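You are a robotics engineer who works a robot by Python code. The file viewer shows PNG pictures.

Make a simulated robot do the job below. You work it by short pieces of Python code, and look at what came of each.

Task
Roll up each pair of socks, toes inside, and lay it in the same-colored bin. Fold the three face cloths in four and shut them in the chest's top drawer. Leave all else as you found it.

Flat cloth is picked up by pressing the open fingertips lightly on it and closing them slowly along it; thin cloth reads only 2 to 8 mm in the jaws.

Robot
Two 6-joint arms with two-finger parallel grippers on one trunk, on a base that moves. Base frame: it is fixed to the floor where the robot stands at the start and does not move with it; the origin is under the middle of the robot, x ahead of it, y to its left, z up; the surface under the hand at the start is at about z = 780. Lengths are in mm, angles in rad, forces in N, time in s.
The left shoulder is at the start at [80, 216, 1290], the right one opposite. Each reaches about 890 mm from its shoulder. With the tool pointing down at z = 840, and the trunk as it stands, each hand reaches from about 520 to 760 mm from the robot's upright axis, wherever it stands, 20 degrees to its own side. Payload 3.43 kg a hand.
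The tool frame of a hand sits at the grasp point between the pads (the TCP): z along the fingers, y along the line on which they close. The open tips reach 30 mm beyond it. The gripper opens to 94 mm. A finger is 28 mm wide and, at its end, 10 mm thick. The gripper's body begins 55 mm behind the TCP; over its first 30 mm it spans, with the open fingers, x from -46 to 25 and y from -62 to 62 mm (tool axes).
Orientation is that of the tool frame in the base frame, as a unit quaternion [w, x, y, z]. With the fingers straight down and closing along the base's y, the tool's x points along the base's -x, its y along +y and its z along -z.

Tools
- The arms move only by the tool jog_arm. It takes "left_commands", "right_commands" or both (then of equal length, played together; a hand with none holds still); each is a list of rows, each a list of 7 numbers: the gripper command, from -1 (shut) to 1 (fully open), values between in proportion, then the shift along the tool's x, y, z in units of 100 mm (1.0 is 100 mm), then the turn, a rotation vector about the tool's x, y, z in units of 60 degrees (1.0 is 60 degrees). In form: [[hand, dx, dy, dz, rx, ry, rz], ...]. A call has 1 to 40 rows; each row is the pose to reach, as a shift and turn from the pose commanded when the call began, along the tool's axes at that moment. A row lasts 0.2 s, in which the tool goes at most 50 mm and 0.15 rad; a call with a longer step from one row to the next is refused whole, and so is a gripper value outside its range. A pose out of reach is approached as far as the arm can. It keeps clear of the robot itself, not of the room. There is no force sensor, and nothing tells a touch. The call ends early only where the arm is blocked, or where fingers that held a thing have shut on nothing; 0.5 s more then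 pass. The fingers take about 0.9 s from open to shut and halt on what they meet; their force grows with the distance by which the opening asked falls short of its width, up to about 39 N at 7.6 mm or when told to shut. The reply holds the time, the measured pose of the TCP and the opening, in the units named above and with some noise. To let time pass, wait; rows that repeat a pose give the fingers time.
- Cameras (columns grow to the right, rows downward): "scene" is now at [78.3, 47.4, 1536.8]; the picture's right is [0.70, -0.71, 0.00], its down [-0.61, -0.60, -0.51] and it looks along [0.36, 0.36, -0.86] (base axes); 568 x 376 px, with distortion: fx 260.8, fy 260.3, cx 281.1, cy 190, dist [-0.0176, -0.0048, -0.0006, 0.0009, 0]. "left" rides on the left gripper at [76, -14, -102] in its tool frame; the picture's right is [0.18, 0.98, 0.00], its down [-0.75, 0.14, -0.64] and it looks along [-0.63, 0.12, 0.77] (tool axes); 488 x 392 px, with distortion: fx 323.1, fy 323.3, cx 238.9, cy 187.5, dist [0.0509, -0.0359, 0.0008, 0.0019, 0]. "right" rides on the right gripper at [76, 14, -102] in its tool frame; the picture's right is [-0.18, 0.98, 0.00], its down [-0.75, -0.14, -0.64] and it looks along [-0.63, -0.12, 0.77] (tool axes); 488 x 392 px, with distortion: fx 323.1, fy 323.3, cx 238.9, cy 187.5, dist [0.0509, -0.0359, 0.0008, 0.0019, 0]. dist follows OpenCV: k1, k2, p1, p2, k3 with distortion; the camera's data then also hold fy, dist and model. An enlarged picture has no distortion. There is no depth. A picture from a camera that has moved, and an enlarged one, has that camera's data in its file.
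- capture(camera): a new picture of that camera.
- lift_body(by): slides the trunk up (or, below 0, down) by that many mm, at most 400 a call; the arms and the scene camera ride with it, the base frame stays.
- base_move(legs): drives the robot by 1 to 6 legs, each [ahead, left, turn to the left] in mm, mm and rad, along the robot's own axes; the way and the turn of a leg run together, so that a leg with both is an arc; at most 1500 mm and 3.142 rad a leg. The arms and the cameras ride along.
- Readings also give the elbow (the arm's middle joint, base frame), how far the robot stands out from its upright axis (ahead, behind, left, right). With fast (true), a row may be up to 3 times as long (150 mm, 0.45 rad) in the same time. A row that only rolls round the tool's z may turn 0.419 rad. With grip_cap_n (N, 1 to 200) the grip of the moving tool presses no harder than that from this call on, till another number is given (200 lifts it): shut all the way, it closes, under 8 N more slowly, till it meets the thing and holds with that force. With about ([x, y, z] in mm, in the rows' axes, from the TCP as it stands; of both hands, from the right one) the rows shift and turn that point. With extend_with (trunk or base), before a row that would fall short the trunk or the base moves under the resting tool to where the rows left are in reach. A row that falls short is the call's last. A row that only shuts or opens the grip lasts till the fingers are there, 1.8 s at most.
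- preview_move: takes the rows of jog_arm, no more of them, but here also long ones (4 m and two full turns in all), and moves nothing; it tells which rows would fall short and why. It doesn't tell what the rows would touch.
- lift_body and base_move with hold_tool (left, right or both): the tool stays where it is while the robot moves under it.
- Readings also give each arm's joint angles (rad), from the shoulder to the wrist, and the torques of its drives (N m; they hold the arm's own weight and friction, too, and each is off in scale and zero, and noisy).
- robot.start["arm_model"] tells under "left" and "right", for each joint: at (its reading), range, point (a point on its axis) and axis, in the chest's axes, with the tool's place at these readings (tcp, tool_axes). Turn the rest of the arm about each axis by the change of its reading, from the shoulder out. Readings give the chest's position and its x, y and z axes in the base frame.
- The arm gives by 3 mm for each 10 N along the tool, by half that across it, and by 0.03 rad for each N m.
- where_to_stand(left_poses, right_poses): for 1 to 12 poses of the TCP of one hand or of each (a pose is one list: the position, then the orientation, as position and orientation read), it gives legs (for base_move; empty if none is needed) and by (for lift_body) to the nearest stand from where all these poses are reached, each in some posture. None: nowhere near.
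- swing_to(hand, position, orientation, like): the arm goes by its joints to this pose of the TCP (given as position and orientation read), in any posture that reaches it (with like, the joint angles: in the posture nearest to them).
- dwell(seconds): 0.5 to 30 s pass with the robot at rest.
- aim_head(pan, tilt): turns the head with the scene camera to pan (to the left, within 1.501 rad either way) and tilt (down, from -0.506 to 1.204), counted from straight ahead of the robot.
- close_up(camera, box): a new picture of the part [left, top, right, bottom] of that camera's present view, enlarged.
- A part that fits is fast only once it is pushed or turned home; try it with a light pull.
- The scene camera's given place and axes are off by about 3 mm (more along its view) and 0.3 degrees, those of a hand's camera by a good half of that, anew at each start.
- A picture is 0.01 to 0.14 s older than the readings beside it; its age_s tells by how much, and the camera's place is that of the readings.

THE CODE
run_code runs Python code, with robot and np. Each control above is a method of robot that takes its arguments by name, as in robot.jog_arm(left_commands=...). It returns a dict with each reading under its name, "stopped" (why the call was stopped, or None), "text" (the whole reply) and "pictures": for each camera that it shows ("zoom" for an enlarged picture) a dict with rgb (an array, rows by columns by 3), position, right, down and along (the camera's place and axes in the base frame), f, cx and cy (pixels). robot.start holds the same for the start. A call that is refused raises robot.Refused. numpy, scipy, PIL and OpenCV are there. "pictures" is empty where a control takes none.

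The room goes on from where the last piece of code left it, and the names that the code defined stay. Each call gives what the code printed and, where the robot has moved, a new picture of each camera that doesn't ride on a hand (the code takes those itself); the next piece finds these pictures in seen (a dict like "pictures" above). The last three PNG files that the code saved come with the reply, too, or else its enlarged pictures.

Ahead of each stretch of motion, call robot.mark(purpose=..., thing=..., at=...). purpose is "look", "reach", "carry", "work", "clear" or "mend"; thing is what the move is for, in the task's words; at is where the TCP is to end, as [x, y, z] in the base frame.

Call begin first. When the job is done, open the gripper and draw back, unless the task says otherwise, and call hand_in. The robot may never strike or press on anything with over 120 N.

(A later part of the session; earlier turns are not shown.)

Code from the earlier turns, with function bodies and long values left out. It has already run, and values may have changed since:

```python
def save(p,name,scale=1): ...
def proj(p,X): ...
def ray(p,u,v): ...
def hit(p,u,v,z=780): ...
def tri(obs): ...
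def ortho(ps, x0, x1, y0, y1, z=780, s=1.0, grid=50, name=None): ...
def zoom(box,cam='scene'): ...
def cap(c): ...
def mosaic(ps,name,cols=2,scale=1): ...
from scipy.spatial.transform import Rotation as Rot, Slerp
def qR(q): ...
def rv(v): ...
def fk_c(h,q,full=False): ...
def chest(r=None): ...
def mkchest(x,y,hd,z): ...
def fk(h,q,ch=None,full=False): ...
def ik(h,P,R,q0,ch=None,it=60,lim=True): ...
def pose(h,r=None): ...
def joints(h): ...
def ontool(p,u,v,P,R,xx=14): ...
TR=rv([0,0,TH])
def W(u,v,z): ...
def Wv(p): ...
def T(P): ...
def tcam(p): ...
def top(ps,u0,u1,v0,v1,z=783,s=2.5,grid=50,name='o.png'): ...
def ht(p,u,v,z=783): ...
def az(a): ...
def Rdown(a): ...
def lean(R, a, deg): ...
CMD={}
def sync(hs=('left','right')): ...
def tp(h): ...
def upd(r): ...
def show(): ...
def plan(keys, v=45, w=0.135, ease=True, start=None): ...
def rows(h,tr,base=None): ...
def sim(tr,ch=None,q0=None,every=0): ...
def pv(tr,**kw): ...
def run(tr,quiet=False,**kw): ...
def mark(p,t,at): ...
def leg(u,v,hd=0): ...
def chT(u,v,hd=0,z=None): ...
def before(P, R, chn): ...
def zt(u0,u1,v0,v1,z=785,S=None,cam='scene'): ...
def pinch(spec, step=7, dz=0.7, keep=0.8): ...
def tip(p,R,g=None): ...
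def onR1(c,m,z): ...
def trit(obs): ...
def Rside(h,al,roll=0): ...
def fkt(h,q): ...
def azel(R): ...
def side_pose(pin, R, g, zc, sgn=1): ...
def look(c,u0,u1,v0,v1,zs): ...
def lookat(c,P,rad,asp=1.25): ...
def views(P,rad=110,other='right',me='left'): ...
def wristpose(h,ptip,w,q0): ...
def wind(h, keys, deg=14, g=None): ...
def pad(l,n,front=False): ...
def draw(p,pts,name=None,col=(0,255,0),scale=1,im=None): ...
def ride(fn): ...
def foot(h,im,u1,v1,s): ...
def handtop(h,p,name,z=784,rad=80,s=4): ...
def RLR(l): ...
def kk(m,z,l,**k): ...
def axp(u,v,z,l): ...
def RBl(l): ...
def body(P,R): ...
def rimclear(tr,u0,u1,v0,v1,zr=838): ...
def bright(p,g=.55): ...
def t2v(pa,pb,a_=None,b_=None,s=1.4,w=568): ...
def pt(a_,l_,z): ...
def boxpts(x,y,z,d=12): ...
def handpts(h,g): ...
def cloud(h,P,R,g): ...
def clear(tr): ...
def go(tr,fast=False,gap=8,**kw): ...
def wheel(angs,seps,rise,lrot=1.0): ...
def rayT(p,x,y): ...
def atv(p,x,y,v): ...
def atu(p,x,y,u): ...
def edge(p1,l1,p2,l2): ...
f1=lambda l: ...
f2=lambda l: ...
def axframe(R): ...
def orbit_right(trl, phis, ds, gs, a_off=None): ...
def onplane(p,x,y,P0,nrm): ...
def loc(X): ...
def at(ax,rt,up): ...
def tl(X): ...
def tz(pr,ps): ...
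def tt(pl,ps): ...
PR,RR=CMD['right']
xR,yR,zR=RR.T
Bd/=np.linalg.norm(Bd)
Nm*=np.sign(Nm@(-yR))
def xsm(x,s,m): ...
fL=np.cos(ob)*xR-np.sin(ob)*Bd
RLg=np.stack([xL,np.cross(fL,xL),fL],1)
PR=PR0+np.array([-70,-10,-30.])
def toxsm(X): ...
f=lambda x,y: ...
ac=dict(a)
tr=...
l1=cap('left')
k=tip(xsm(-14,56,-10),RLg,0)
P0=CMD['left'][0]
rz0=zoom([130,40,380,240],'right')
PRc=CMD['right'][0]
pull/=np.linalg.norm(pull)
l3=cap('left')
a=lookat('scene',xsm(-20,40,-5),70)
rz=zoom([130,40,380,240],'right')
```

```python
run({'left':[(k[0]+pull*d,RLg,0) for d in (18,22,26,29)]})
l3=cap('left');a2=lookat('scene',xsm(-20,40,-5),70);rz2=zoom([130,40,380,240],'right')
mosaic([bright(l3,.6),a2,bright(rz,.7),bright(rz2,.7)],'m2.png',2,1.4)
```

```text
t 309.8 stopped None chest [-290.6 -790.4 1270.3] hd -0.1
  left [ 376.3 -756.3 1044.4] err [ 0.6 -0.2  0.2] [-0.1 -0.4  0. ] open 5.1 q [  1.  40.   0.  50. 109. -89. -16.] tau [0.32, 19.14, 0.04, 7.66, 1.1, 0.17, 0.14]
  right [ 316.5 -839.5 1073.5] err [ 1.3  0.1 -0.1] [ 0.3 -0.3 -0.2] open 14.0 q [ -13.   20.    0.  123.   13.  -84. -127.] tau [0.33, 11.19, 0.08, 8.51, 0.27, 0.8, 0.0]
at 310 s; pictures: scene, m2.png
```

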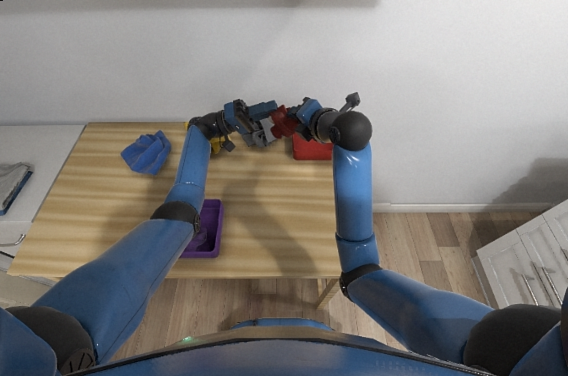

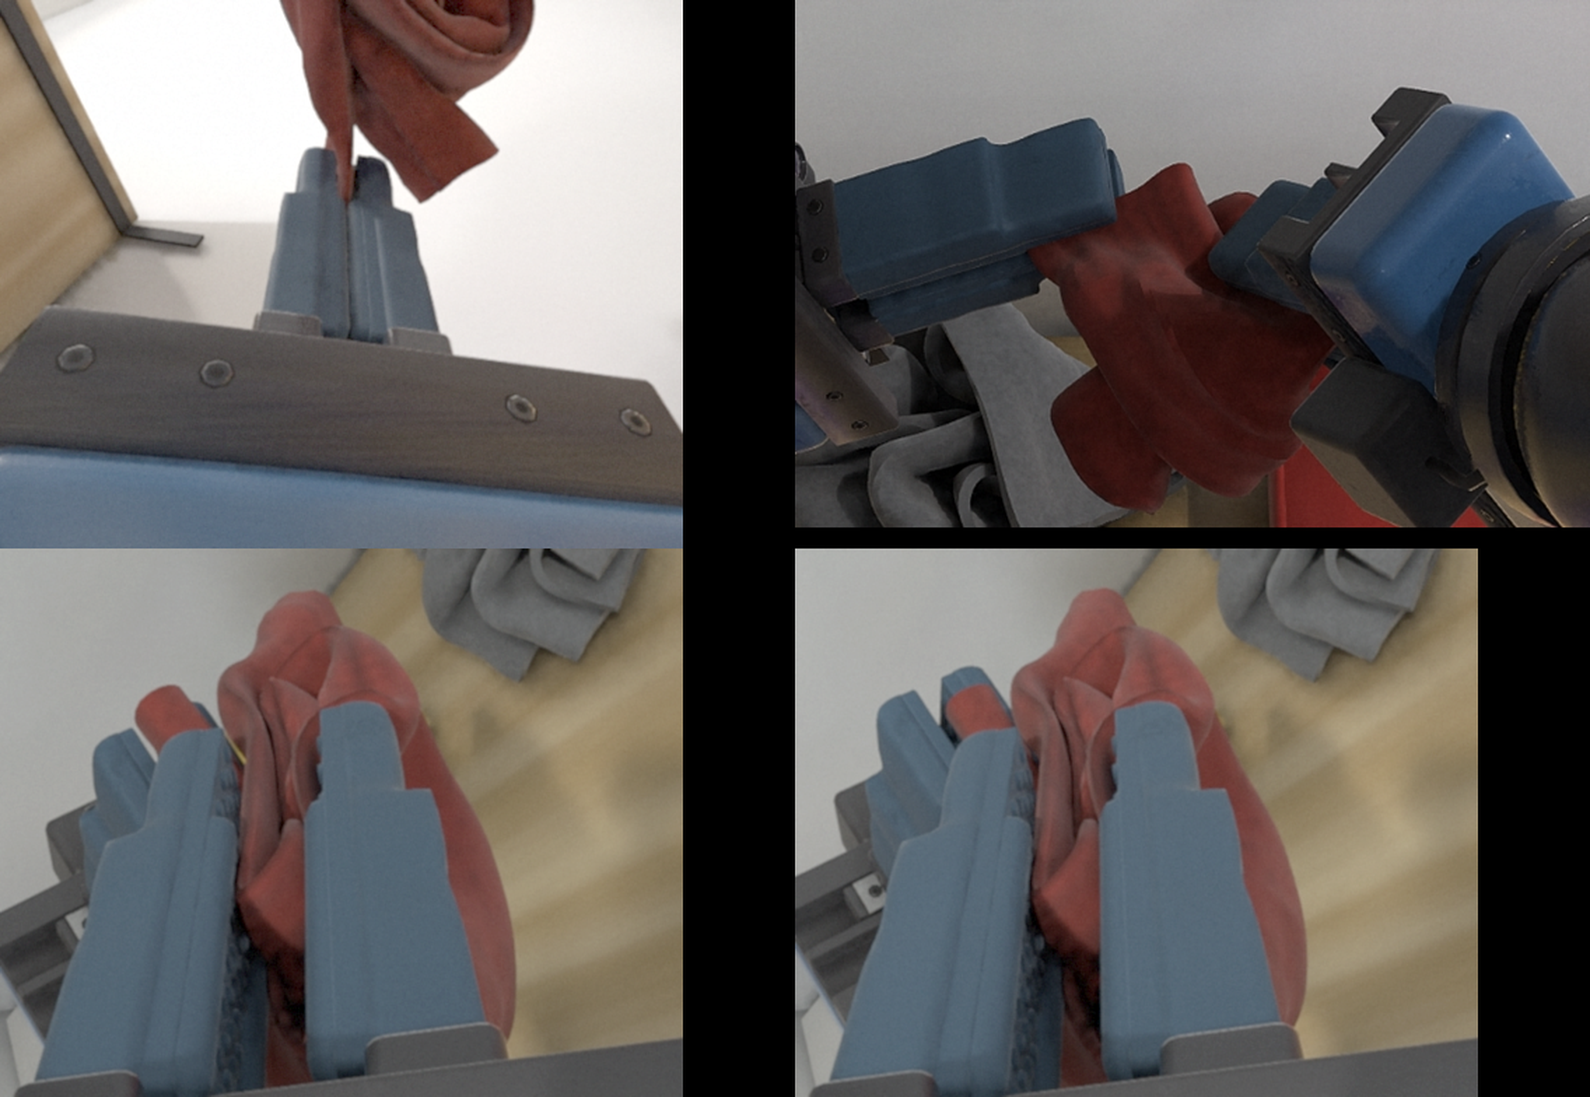

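```python
P1=CMD['left'][0];p2=.97*(.75*Bd+.3*zR)-.15*xR;p2/=np.linalg.norm(p2)
run({'left':[(P1+p2*d,RLg,0) for d in (3,7,11,14)]})
l3=cap('left');a3=lookat('scene',xsm(-20,40,-5),70);rz3=zoom([130,40,380,240],'right')
mosaic([bright(l3,.6),a3,bright(rz2,.7),bright(rz3,.7)],'m2.png',2,1.4)
```

```text
t 314.5 stopped None chest [-290.6 -790.3 1270.3] hd -0.1
  left [ 385.3 -746.3 1041.4] err [ 0.3 -0.3  0.1] [-0.  -0.3  0.1] open 5.1 q [  2.  43.   0.  44. 109. -91. -19.] tau [1.45, 20.1, -0.08, 7.22, 1.1, 0.4, 0.11]
  right [ 317.  -839.  1073.4] err [ 1.8  0.6 -0.2] [ 0.3 -0.3 -0.1] open 14.0 q [ -13.   20.    0.  123.   13.  -84. -127.] tau [0.96, 10.98, -0.07, 8.92, -0.06, 0.81, 0.04]
at 315 s; pictures: scene, m2.png
```

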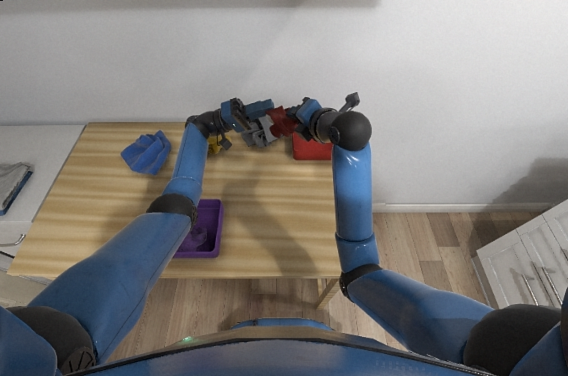

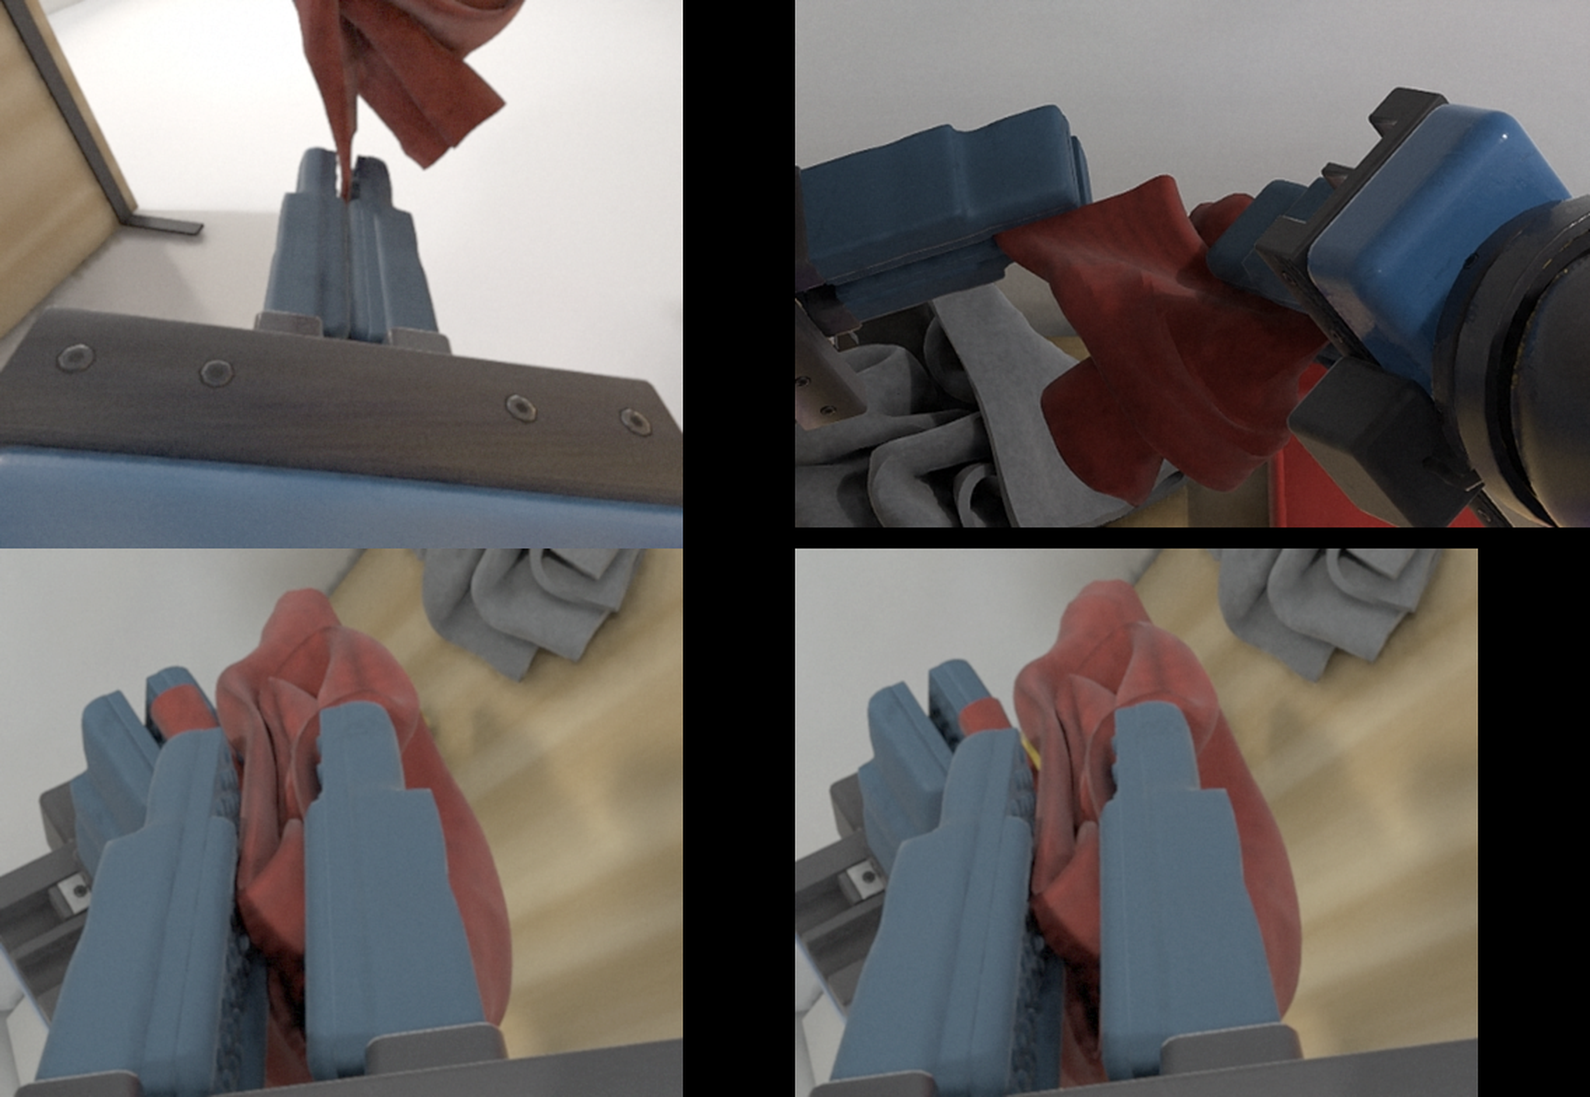

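```python
run({'right':[(CMD['right'][0],RR,0)]*2},grip_cap_n=20,quiet=True)
P1=CMD['left'][0]
mark('clear','red socks',P1-fL*60)
run({'left':[(P1-p2*8,RLg,0),(P1-p2*14,RLg,14),(P1-p2*12-fL*8,RLg,26),(P1-fL*30,RLg,30),(P1-fL*62,RLg,30)]},grip_cap_n=200);sync()
l3=cap('left');a3=lookat('scene',xsm(-20,40,-5),70);rz3=zoom([130,40,380,240],'right')
mosaic([bright(l3,.6),a3,bright(rz3,.7)],'m2.png',2,1.4)
```

```text
t 318.8 stopped None chest [-290.9 -789.9 1270.3] hd -0.1
  left [ 382.8 -686.6 1021.8] err [0.2 0.8 0.4] [-0.1 -0.4  0.2] open 30.4 q [  8.  45.   0.  37. 108. -98. -22.] tau [-0.35, 19.93, 0.04, 7.33, 1.05, -0.06, 0.15]
  right [ 316.2 -839.6 1073.6] err [0.9 0.1 0. ] [ 0.3  0.  -0. ] open 11.7 q [ -13.   20.    0.  123.   14.  -84. -127.] tau [0.02, 11.19, -0.17, 8.25, 0.1, 0.85, 0.01]
at 319 s; pictures: scene, m2.png
```

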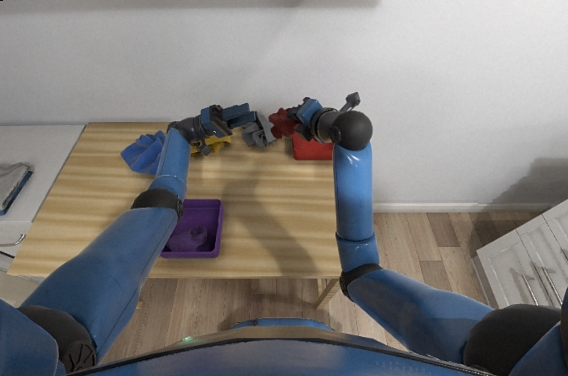

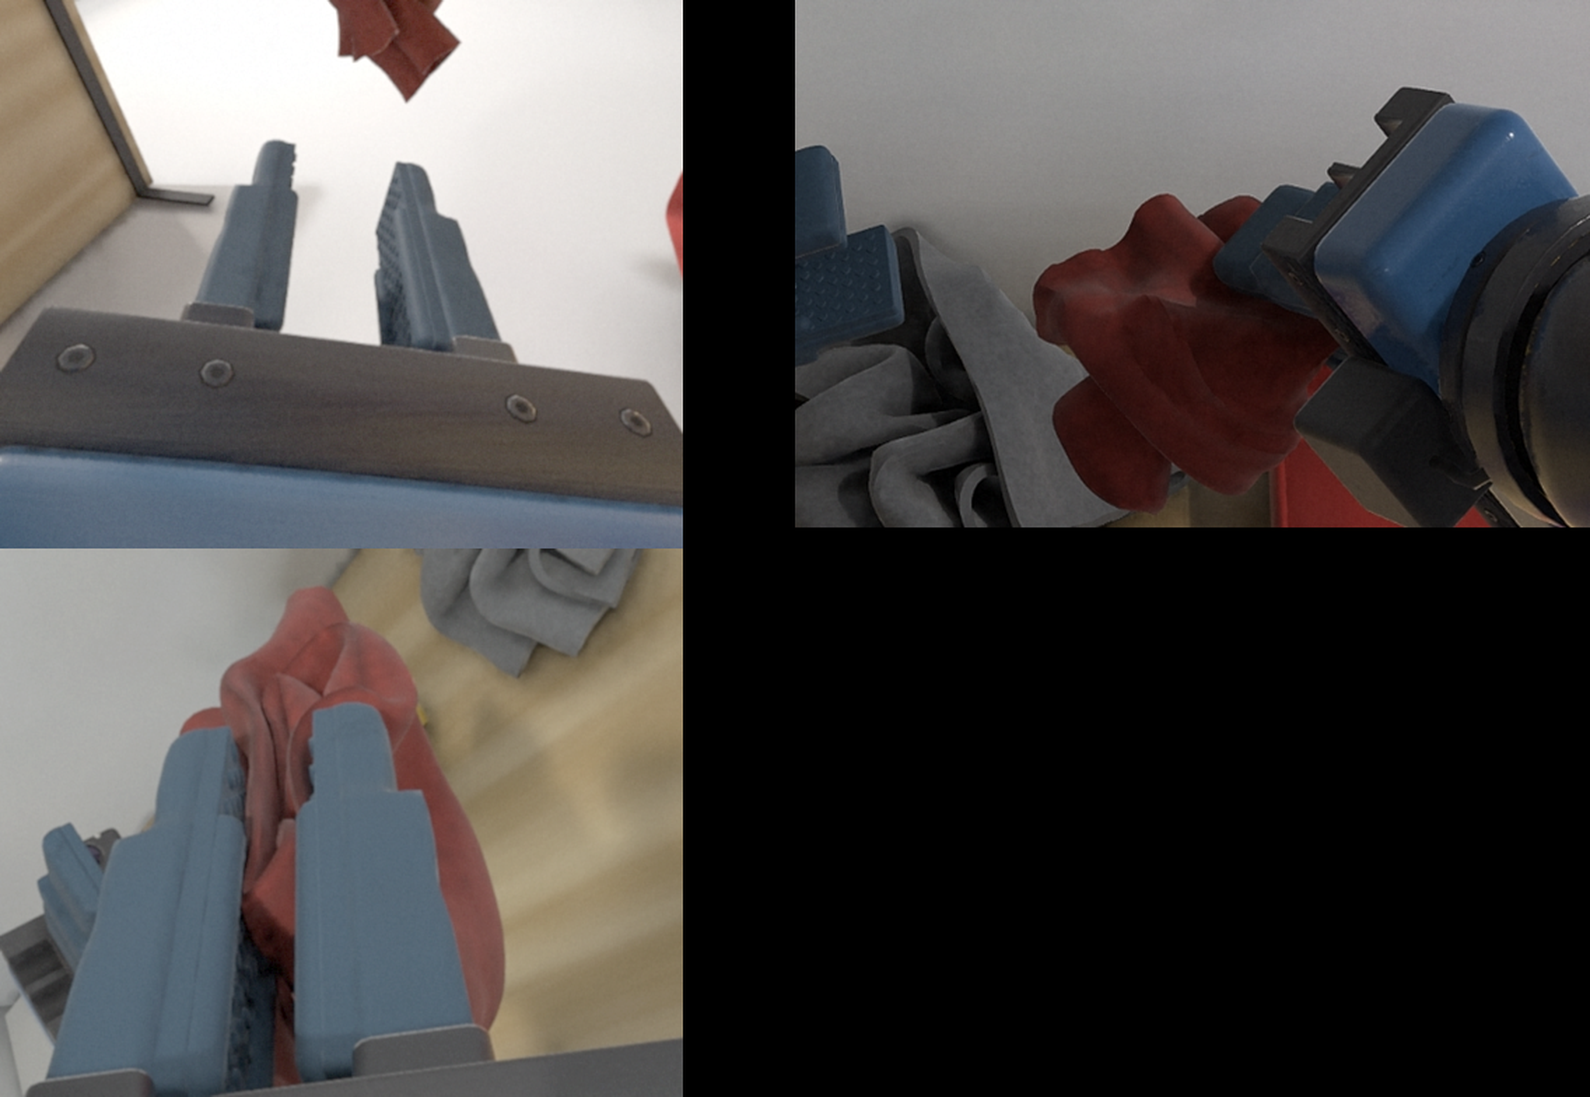

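```python
Rl=Rdown(90);v0=-893
K1=tip((524,v0,885),lean(Rl,0,42),0)
print(K1[1][:,1],Rside(0,48,270)[:,1])
Lw=(np.array([330,-560,960.]),lean(Rdown(-170),0,25),50)
Lm=Slerp([0,1],Rot.from_matrix([CMD['left'][1],Lw[1]]))([.35,.7]).as_matrix()
tr=plan([{'right':(np.array([365,-865,1045.]),Rside(20,34,130),0),'left':(np.array([355,-630,1000.]),Lm[0],36)},
         {'right':(np.array([445,-885,985.]),Rside(8,42,205),0),'left':(np.array([338,-580,975.]),Lm[1],44)},
         {'right':K1,'left':Lw}],w=.14)
print(rimclear(tr['right'],412,581,-1008,-838));mark('mend','red socks',K1[0])
if go(tr): sync()
rc=cap('right');a=lookat('scene',(500,-920,830),100)
mosaic([bright(rc,.7),a],'m2.png',2,1.5)
```

```text
[ 0.7 -0.   0.7] [0.7 0.  0.7]
78.72311695403721
left 30 rows; worst 0.0 min [   2.   26.    0.   40.    1. -107.  -20.] max [ 15.  43.   0. 106. 106. -93.  10.] end [   2.   26.    0.  106.    1. -107.    9.] elbow zmin 962
right 30 rows; worst 0.0 min [ -13.   20.    0.   60.   -8.  -84. -123.] max [-11.  42.   0. 123.  13. -61. 102.] end [-11.  42.   0.  60.  -8. -61. 102.] elbow zmin 944
hand gap min 109 at row 0 lowest {'left': 914, 'right': 877}
every row is in reach
t 325.5 stopped None chest [-290.7 -790.2 1270.3] hd -0.1
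  left [ 329.9 -560.7  959.8] err [-0.1 -0.7 -0.2] [-0.   0.1  0.2] open 48.4 q [   2.   26.    0.  106.    1. -107.    9.] tau [0.12, 15.98, -0.03, 6.57, 0.04, 0.59, 0.08]
  right [ 503.6 -893.1  907.3] err [-0.3 -0.1  0. ] [-0.4 -0.1  0.1] open 10.5 q [-11.  42.   0.  61.  -9. -61. 102.] tau [0.15, 16.88, -0.26, 11.58, -0.16, 0.63, 0.07]
at 326 s; pictures: scene, m2.png
```

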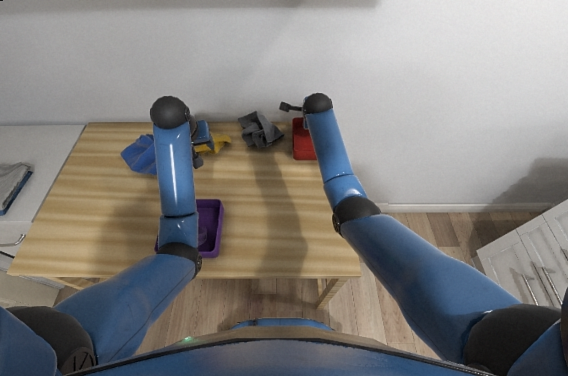

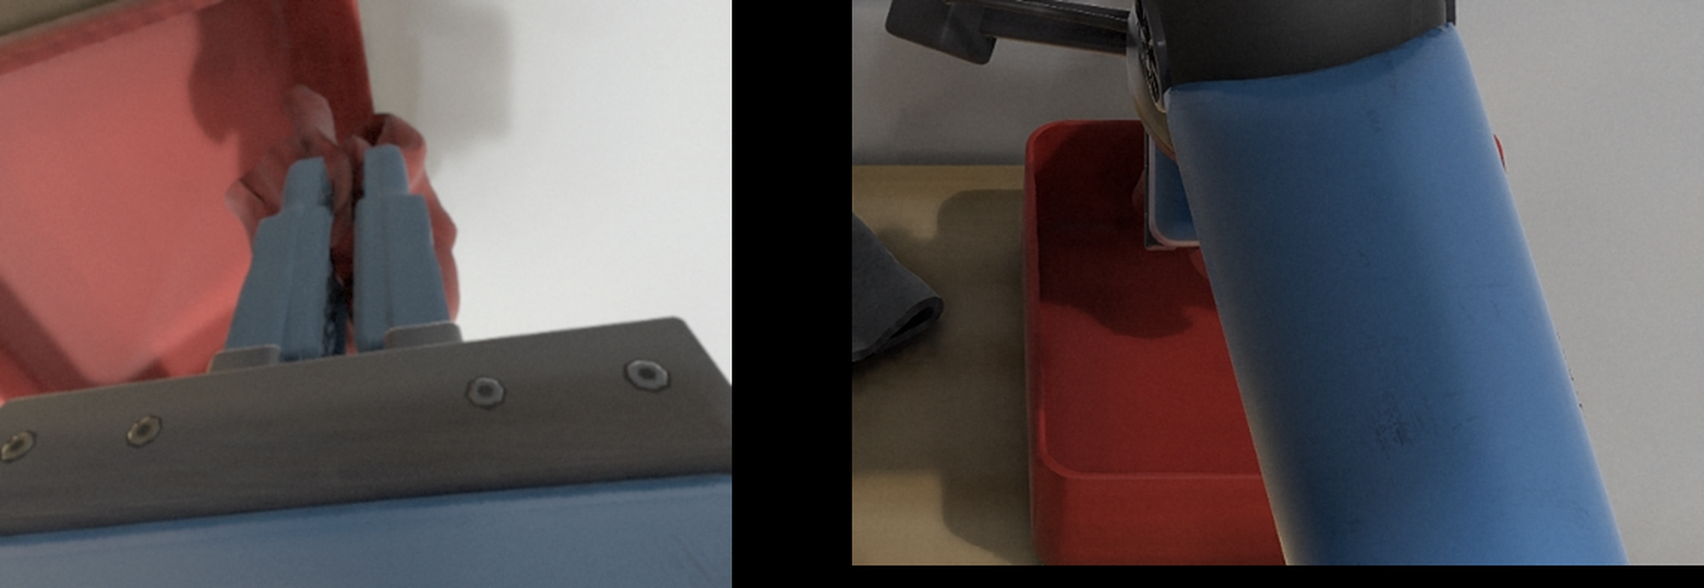

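```python
keys=[{'right':tip((522,v0,848),lean(Rl,0,42),0),'v':22},
      {'right':tip((514,v0,824),lean(Rl,0,39),0),'v':13},
      {'right':tip((494,v0,813),lean(Rl,0,33),0),'v':12},
      {'right':tip((466,v0,812),lean(Rl,0,26),0),'v':13},
      {'right':tip((446,v0,813),lean(Rl,0,16),0),'v':11}]
tr=plan(keys);print(rimclear(tr['right'],412,581,-1008,-838));mark('mend','red socks',tr['right'][-1][0])
go(tr)
rc=cap('right');rz=zoom([100,20,400,260],'right');a=lookat('scene',(470,-920,820),90)
mosaic([bright(rc,.7),bright(rz,.7),a],'m2.png',2,1.5)
```

```text
11.376561837136933
right 10 rows; worst 0.0 min [-11.  41.   0.  51.  -9. -80. 101.] max [-11.  45.   0.  59.  -3. -55. 104.] end [-11.  45.   0.  51.  -3. -80. 101.] elbow zmin 1021
hand gap min 198 at row 0 lowest {'right': 806}
every row is in reach
t 328.4 stopped None chest [-290.8 -790.3 1270.3] hd -0.1
  left [ 329.9 -560.7  959.9] err [0.  0.  0.1] [0. 0. 0.] open 48.4 q [   2.   26.    0.  106.    1. -107.    9.] tau [-0.11, 15.55, 0.0, 6.83, -0.04, 0.53, 0.06]
  right [ 438.1 -893.   841.9] err [0.3 0.  0.1] [0.4 0.1 0. ] open 10.5 q [-11.  45.   0.  51.  -3. -81. 101.] tau [0.28, 16.93, 0.03, 9.54, -0.03, 0.17, 0.02]
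at 328 s; pictures: scene, m2.png
```

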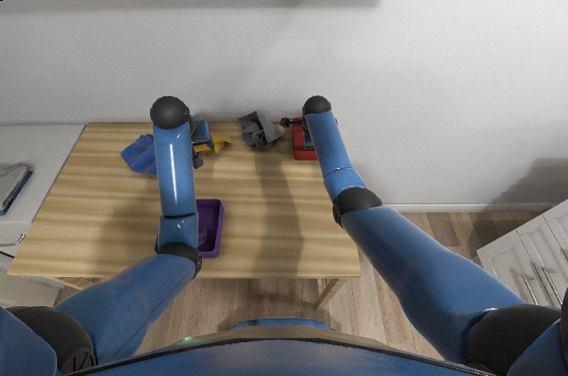

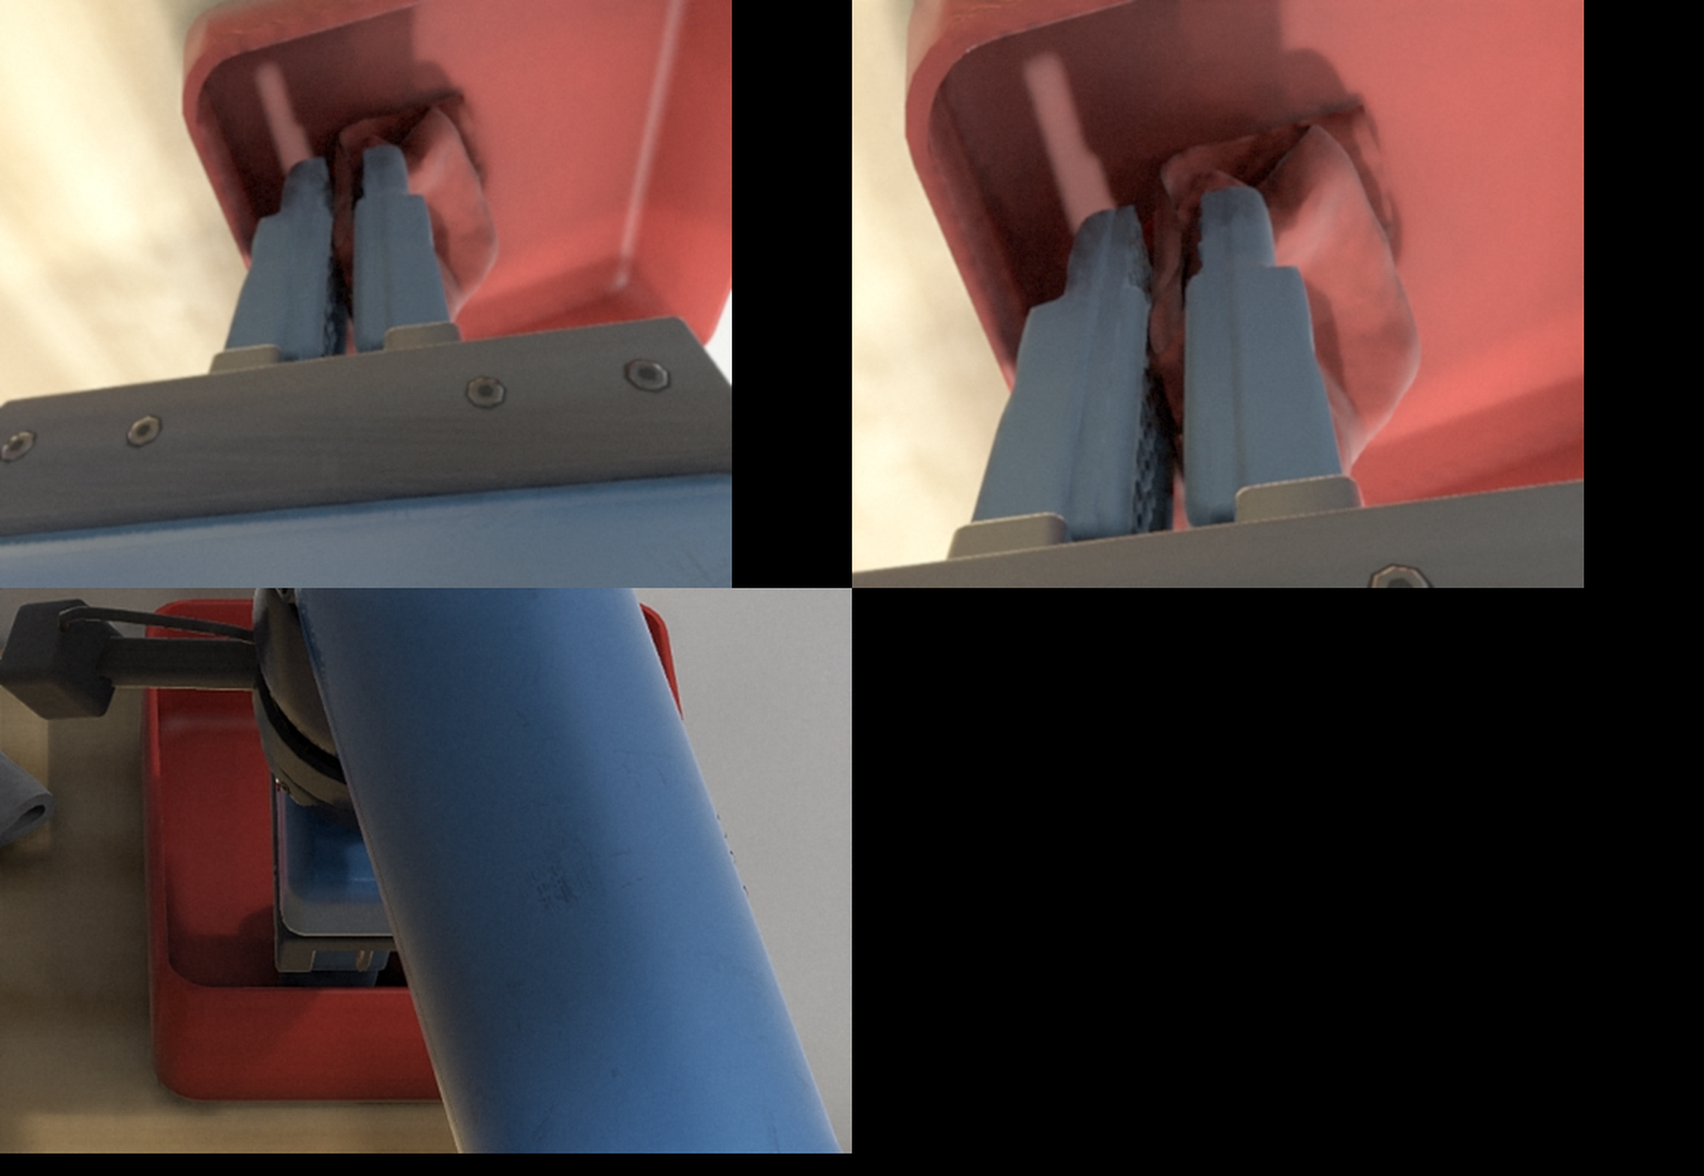

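```python
for nm,(x,y,z) in dict(rim1=(205,105,837),rim2=(250,268,837),cuff=(462,97,785),bot=(345,128,790)).items(): print(nm,ht(rc,x/1.5,y/1.5,z))
Rf=lean(Rdown(78),-5,9)
tr=plan([{'right':tip((444,v0,812),Rf,0),'n':3}])
go(tr)
rc=cap('right');rz=zoom([100,20,400,260],'right')
mosaic([bright(rc,.6),bright(rz,.5)],'m2.png',2,1.5)
```

```text
rim1 [ 414.1 -847.6  837. ]
rim2 [ 409.6 -889.7  837. ]
cuff [ 494.5 -882.8  785. ]
bot [ 450.4 -879.4  790. ]
right 4 rows; worst 0.0 min [-11.  46.   0.  37.  -3. -81. 103.] max [-11.  53.   0.  49.  -2. -81. 113.] end [-11.  53.   0.  37.  -2. -81. 113.] elbow zmin 1047
hand gap min 201 at row 0 lowest {'right': 810}
every row is in reach
t 329.6 stopped None chest [-290.7 -790.2 1270.3] hd -0.1
  left [ 330.  -560.7  959.8] err [0.1 0.1 0. ] [0. 0. 0.] open 48.4 q [   2.   26.    0.  106.    1. -107.    9.] tau [-0.13, 15.72, 0.05, 6.69, -0.02, 0.52, 0.08]
  right [ 439.5 -893.1  842.6] err [ 0.1 -0.5  1. ] [0.2 0.1 0. ] open 10.5 q [-11.  53.   0.  37.  -2. -81. 113.] tau [-0.6, 17.49, -0.12, 9.77, -0.15, 0.04, 0.15]
at 330 s; pictures: scene, m2.png
```

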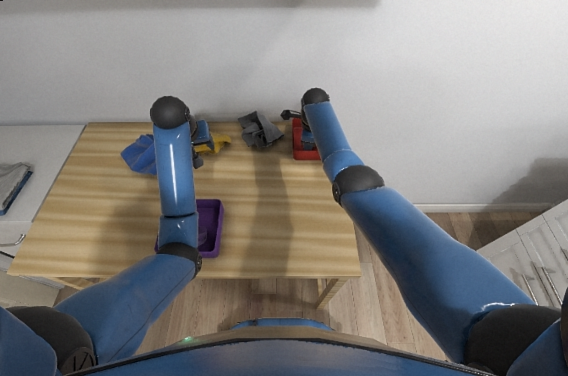

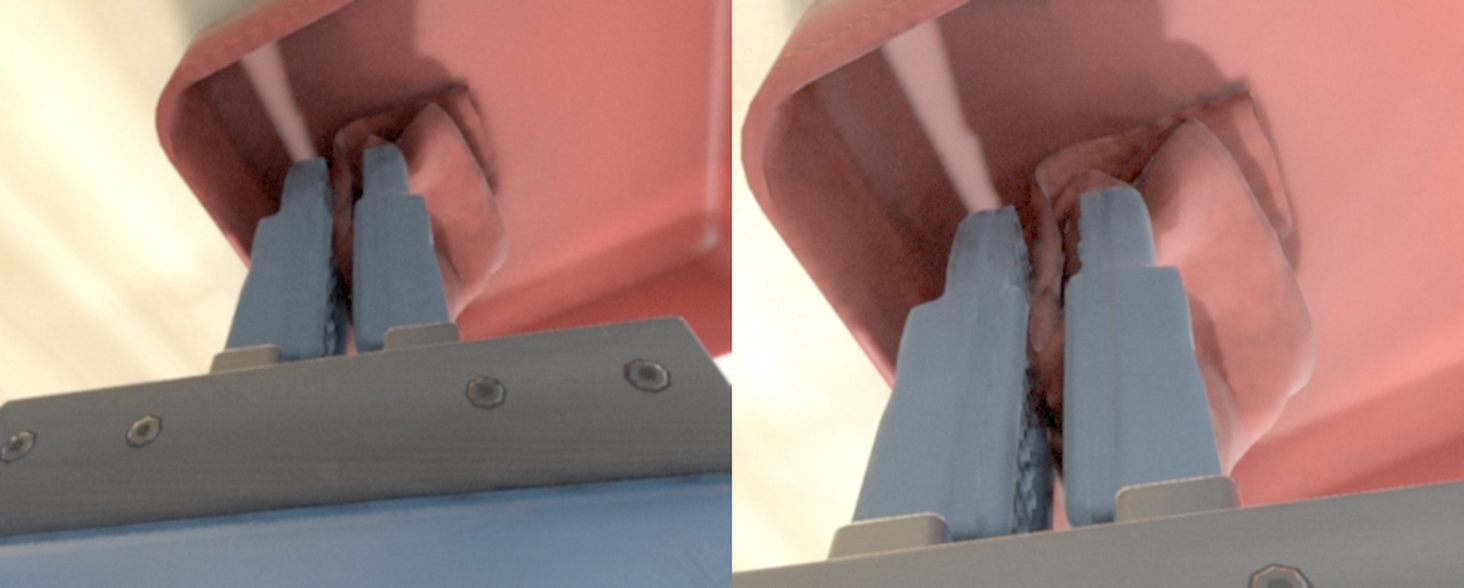

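```python
Rf2=lean(Rdown(78),-5,17)
keys=[{'right':tip((446,v0,812),Rf,20),'n':2},{'right':tip((453,v0,813),lean(Rdown(78),-5,12),34),'n':2},{'right':tip((462,v0+3,816),lean(Rdown(78),-5,15),48),'n':2},
      {'right':tip((460,v0+12,845),Rf2,50),'v':14},{'right':tip((452,v0+25,895),lean(Rdown(80),-5,20),50),'v':25}]
tr=plan(keys);print(rimclear(tr['right'],412,581,-1008,-838));mark('clear','red socks',tr['right'][-1][0])
go(tr)
rc=cap('right');rz=lookat('right',(455,-915,805),65);a=lookat('scene',(470,-920,820),90)
mosaic([bright(rc,.6),bright(rz,.55),a],'m2.png',2,1.5)
```

```text
42.80858139249801
right 12 rows; worst 0.0 min [-14.  47.   0.  36.  -6. -90. 113.] max [-11.  54.   0.  62.  -2. -77. 114.] end [-14.  47.   0.  62.  -6. -90. 113.] elbow zmin 1048
hand gap min 165 at row 11 lowest {'right': 807}
every row is in reach
t 332.5 stopped None chest [-290.7 -790.2 1270.3] hd -0.1
  left [ 330.  -560.8  959.9] err [ 0.1 -0.   0.1] [0. 0. 0.] open 48.4 q [   2.   26.    0.  106.    1. -107.    9.] tau [-0.1, 15.42, -0.04, 6.83, -0.04, 0.54, 0.08]
  right [ 442.2 -867.1  923.7] err [0.4 0.  0.5] [0.2 0.3 0.1] open 48.4 q [-14.  47.   0.  62.  -6. -90. 113.] tau [0.42, 17.85, -0.07, 10.43, -0.05, 0.32, 0.06]
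at 333 s; pictures: scene, m2.png
```

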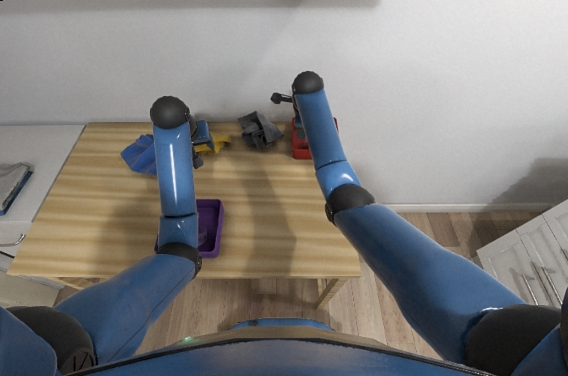

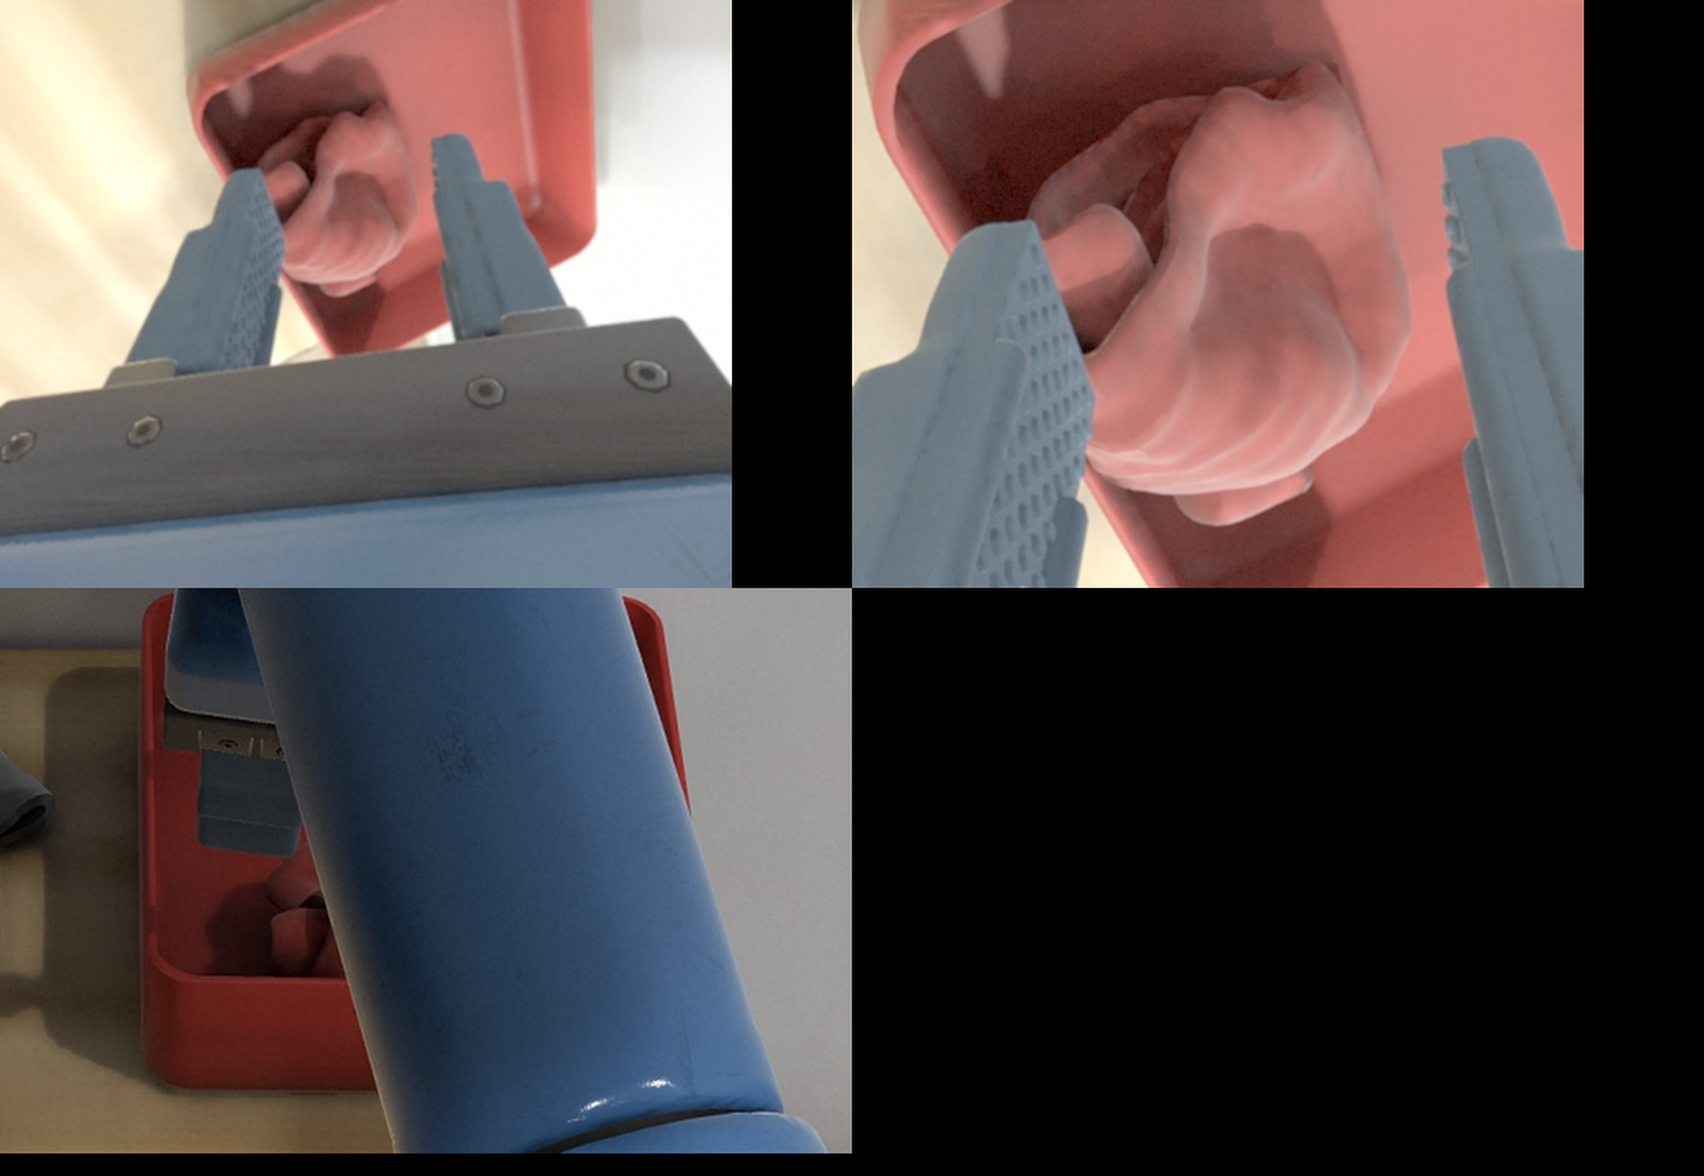

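```python
S=cap('scene');g1=zt(420,625,-815,-600,z=[782,830],S=S);l1=cap('left');r1=cap('right')
save(bright(g1,.6)['rgb'],'m1.png',2.2)
mosaic([bright(l1,.7),bright(r1,.7)],'m2.png',2,1.5)
top([bright(g1,.6)],400,640,-830,-590,z=790,s=4,grid=40)
```

```text
at 333 s; pictures: m1.png, m2.png, o.png
```

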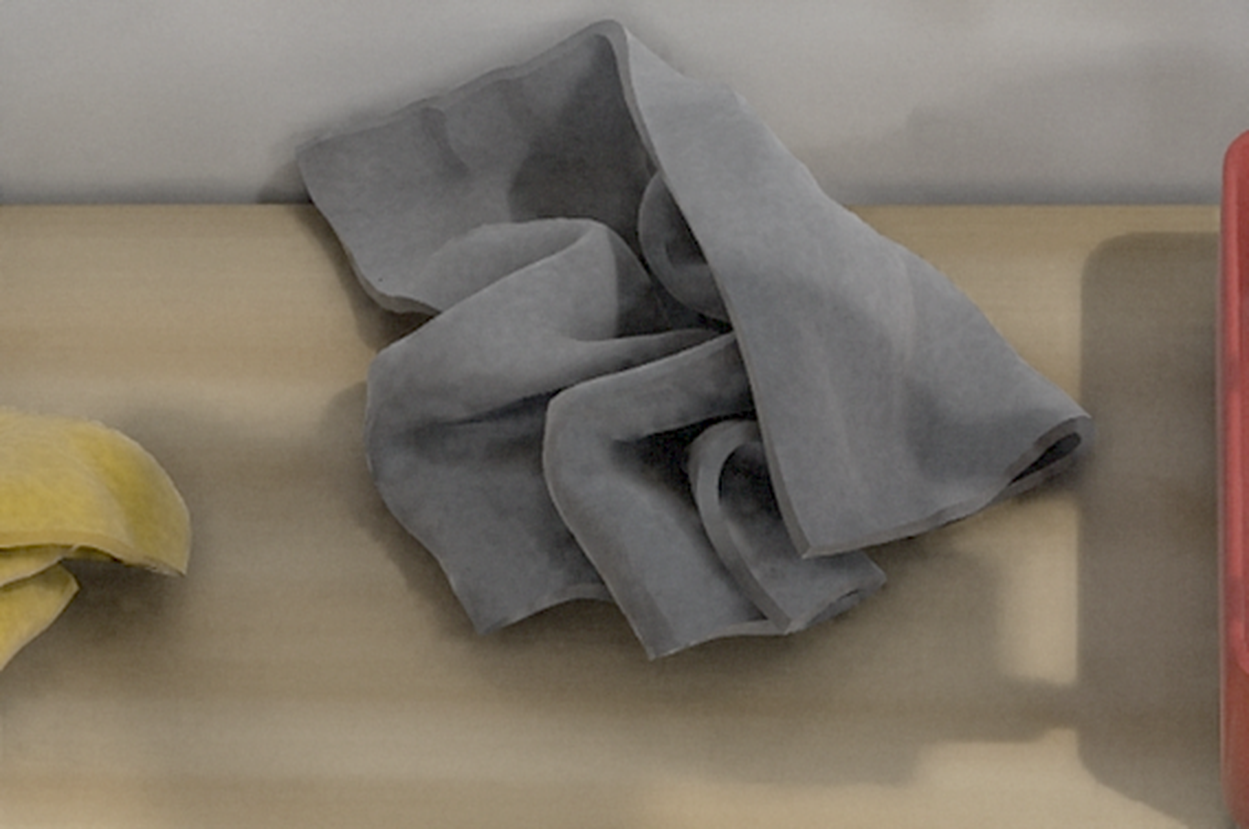

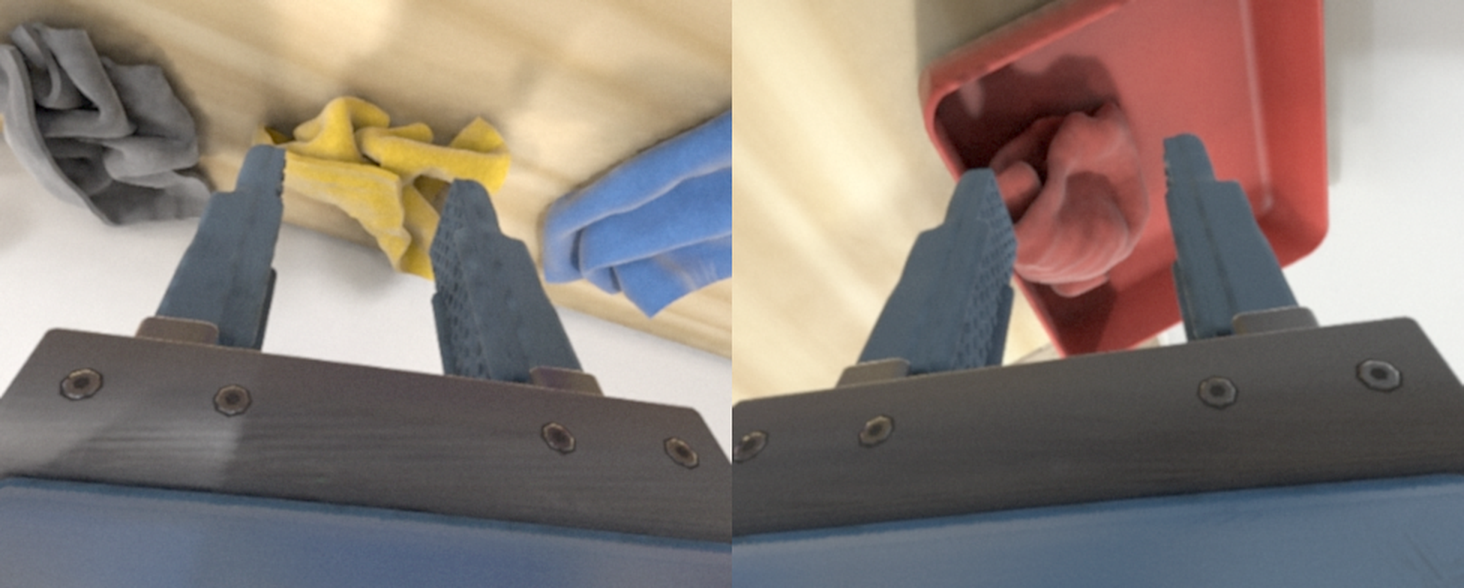

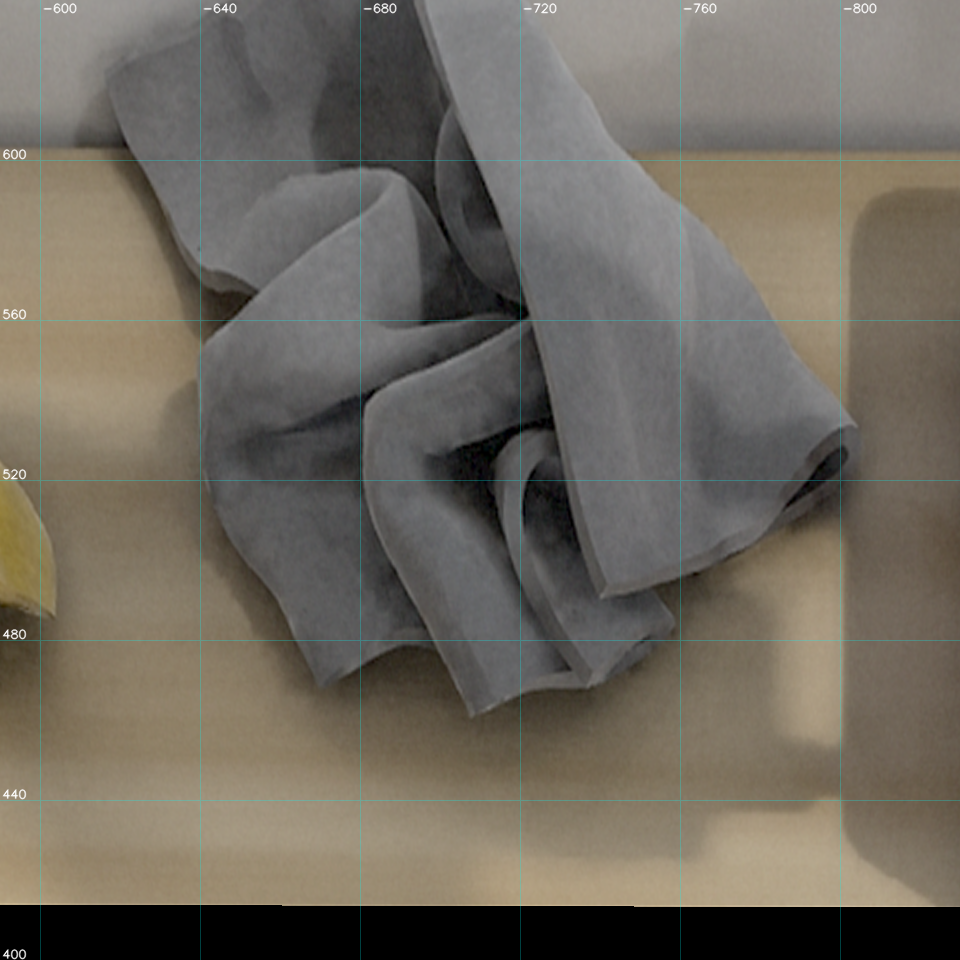

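```python
l2=zoom([0,0,190,160],'left');save(bright(l2,.6)['rgb'],'m1.png',2.6)
y1=zoom([160,50,360,200],'left');save(bright(y1,.8)['rgb'],'m2.png',2.2)
```

```text
at 333 s; pictures: m1.png, m2.png
```

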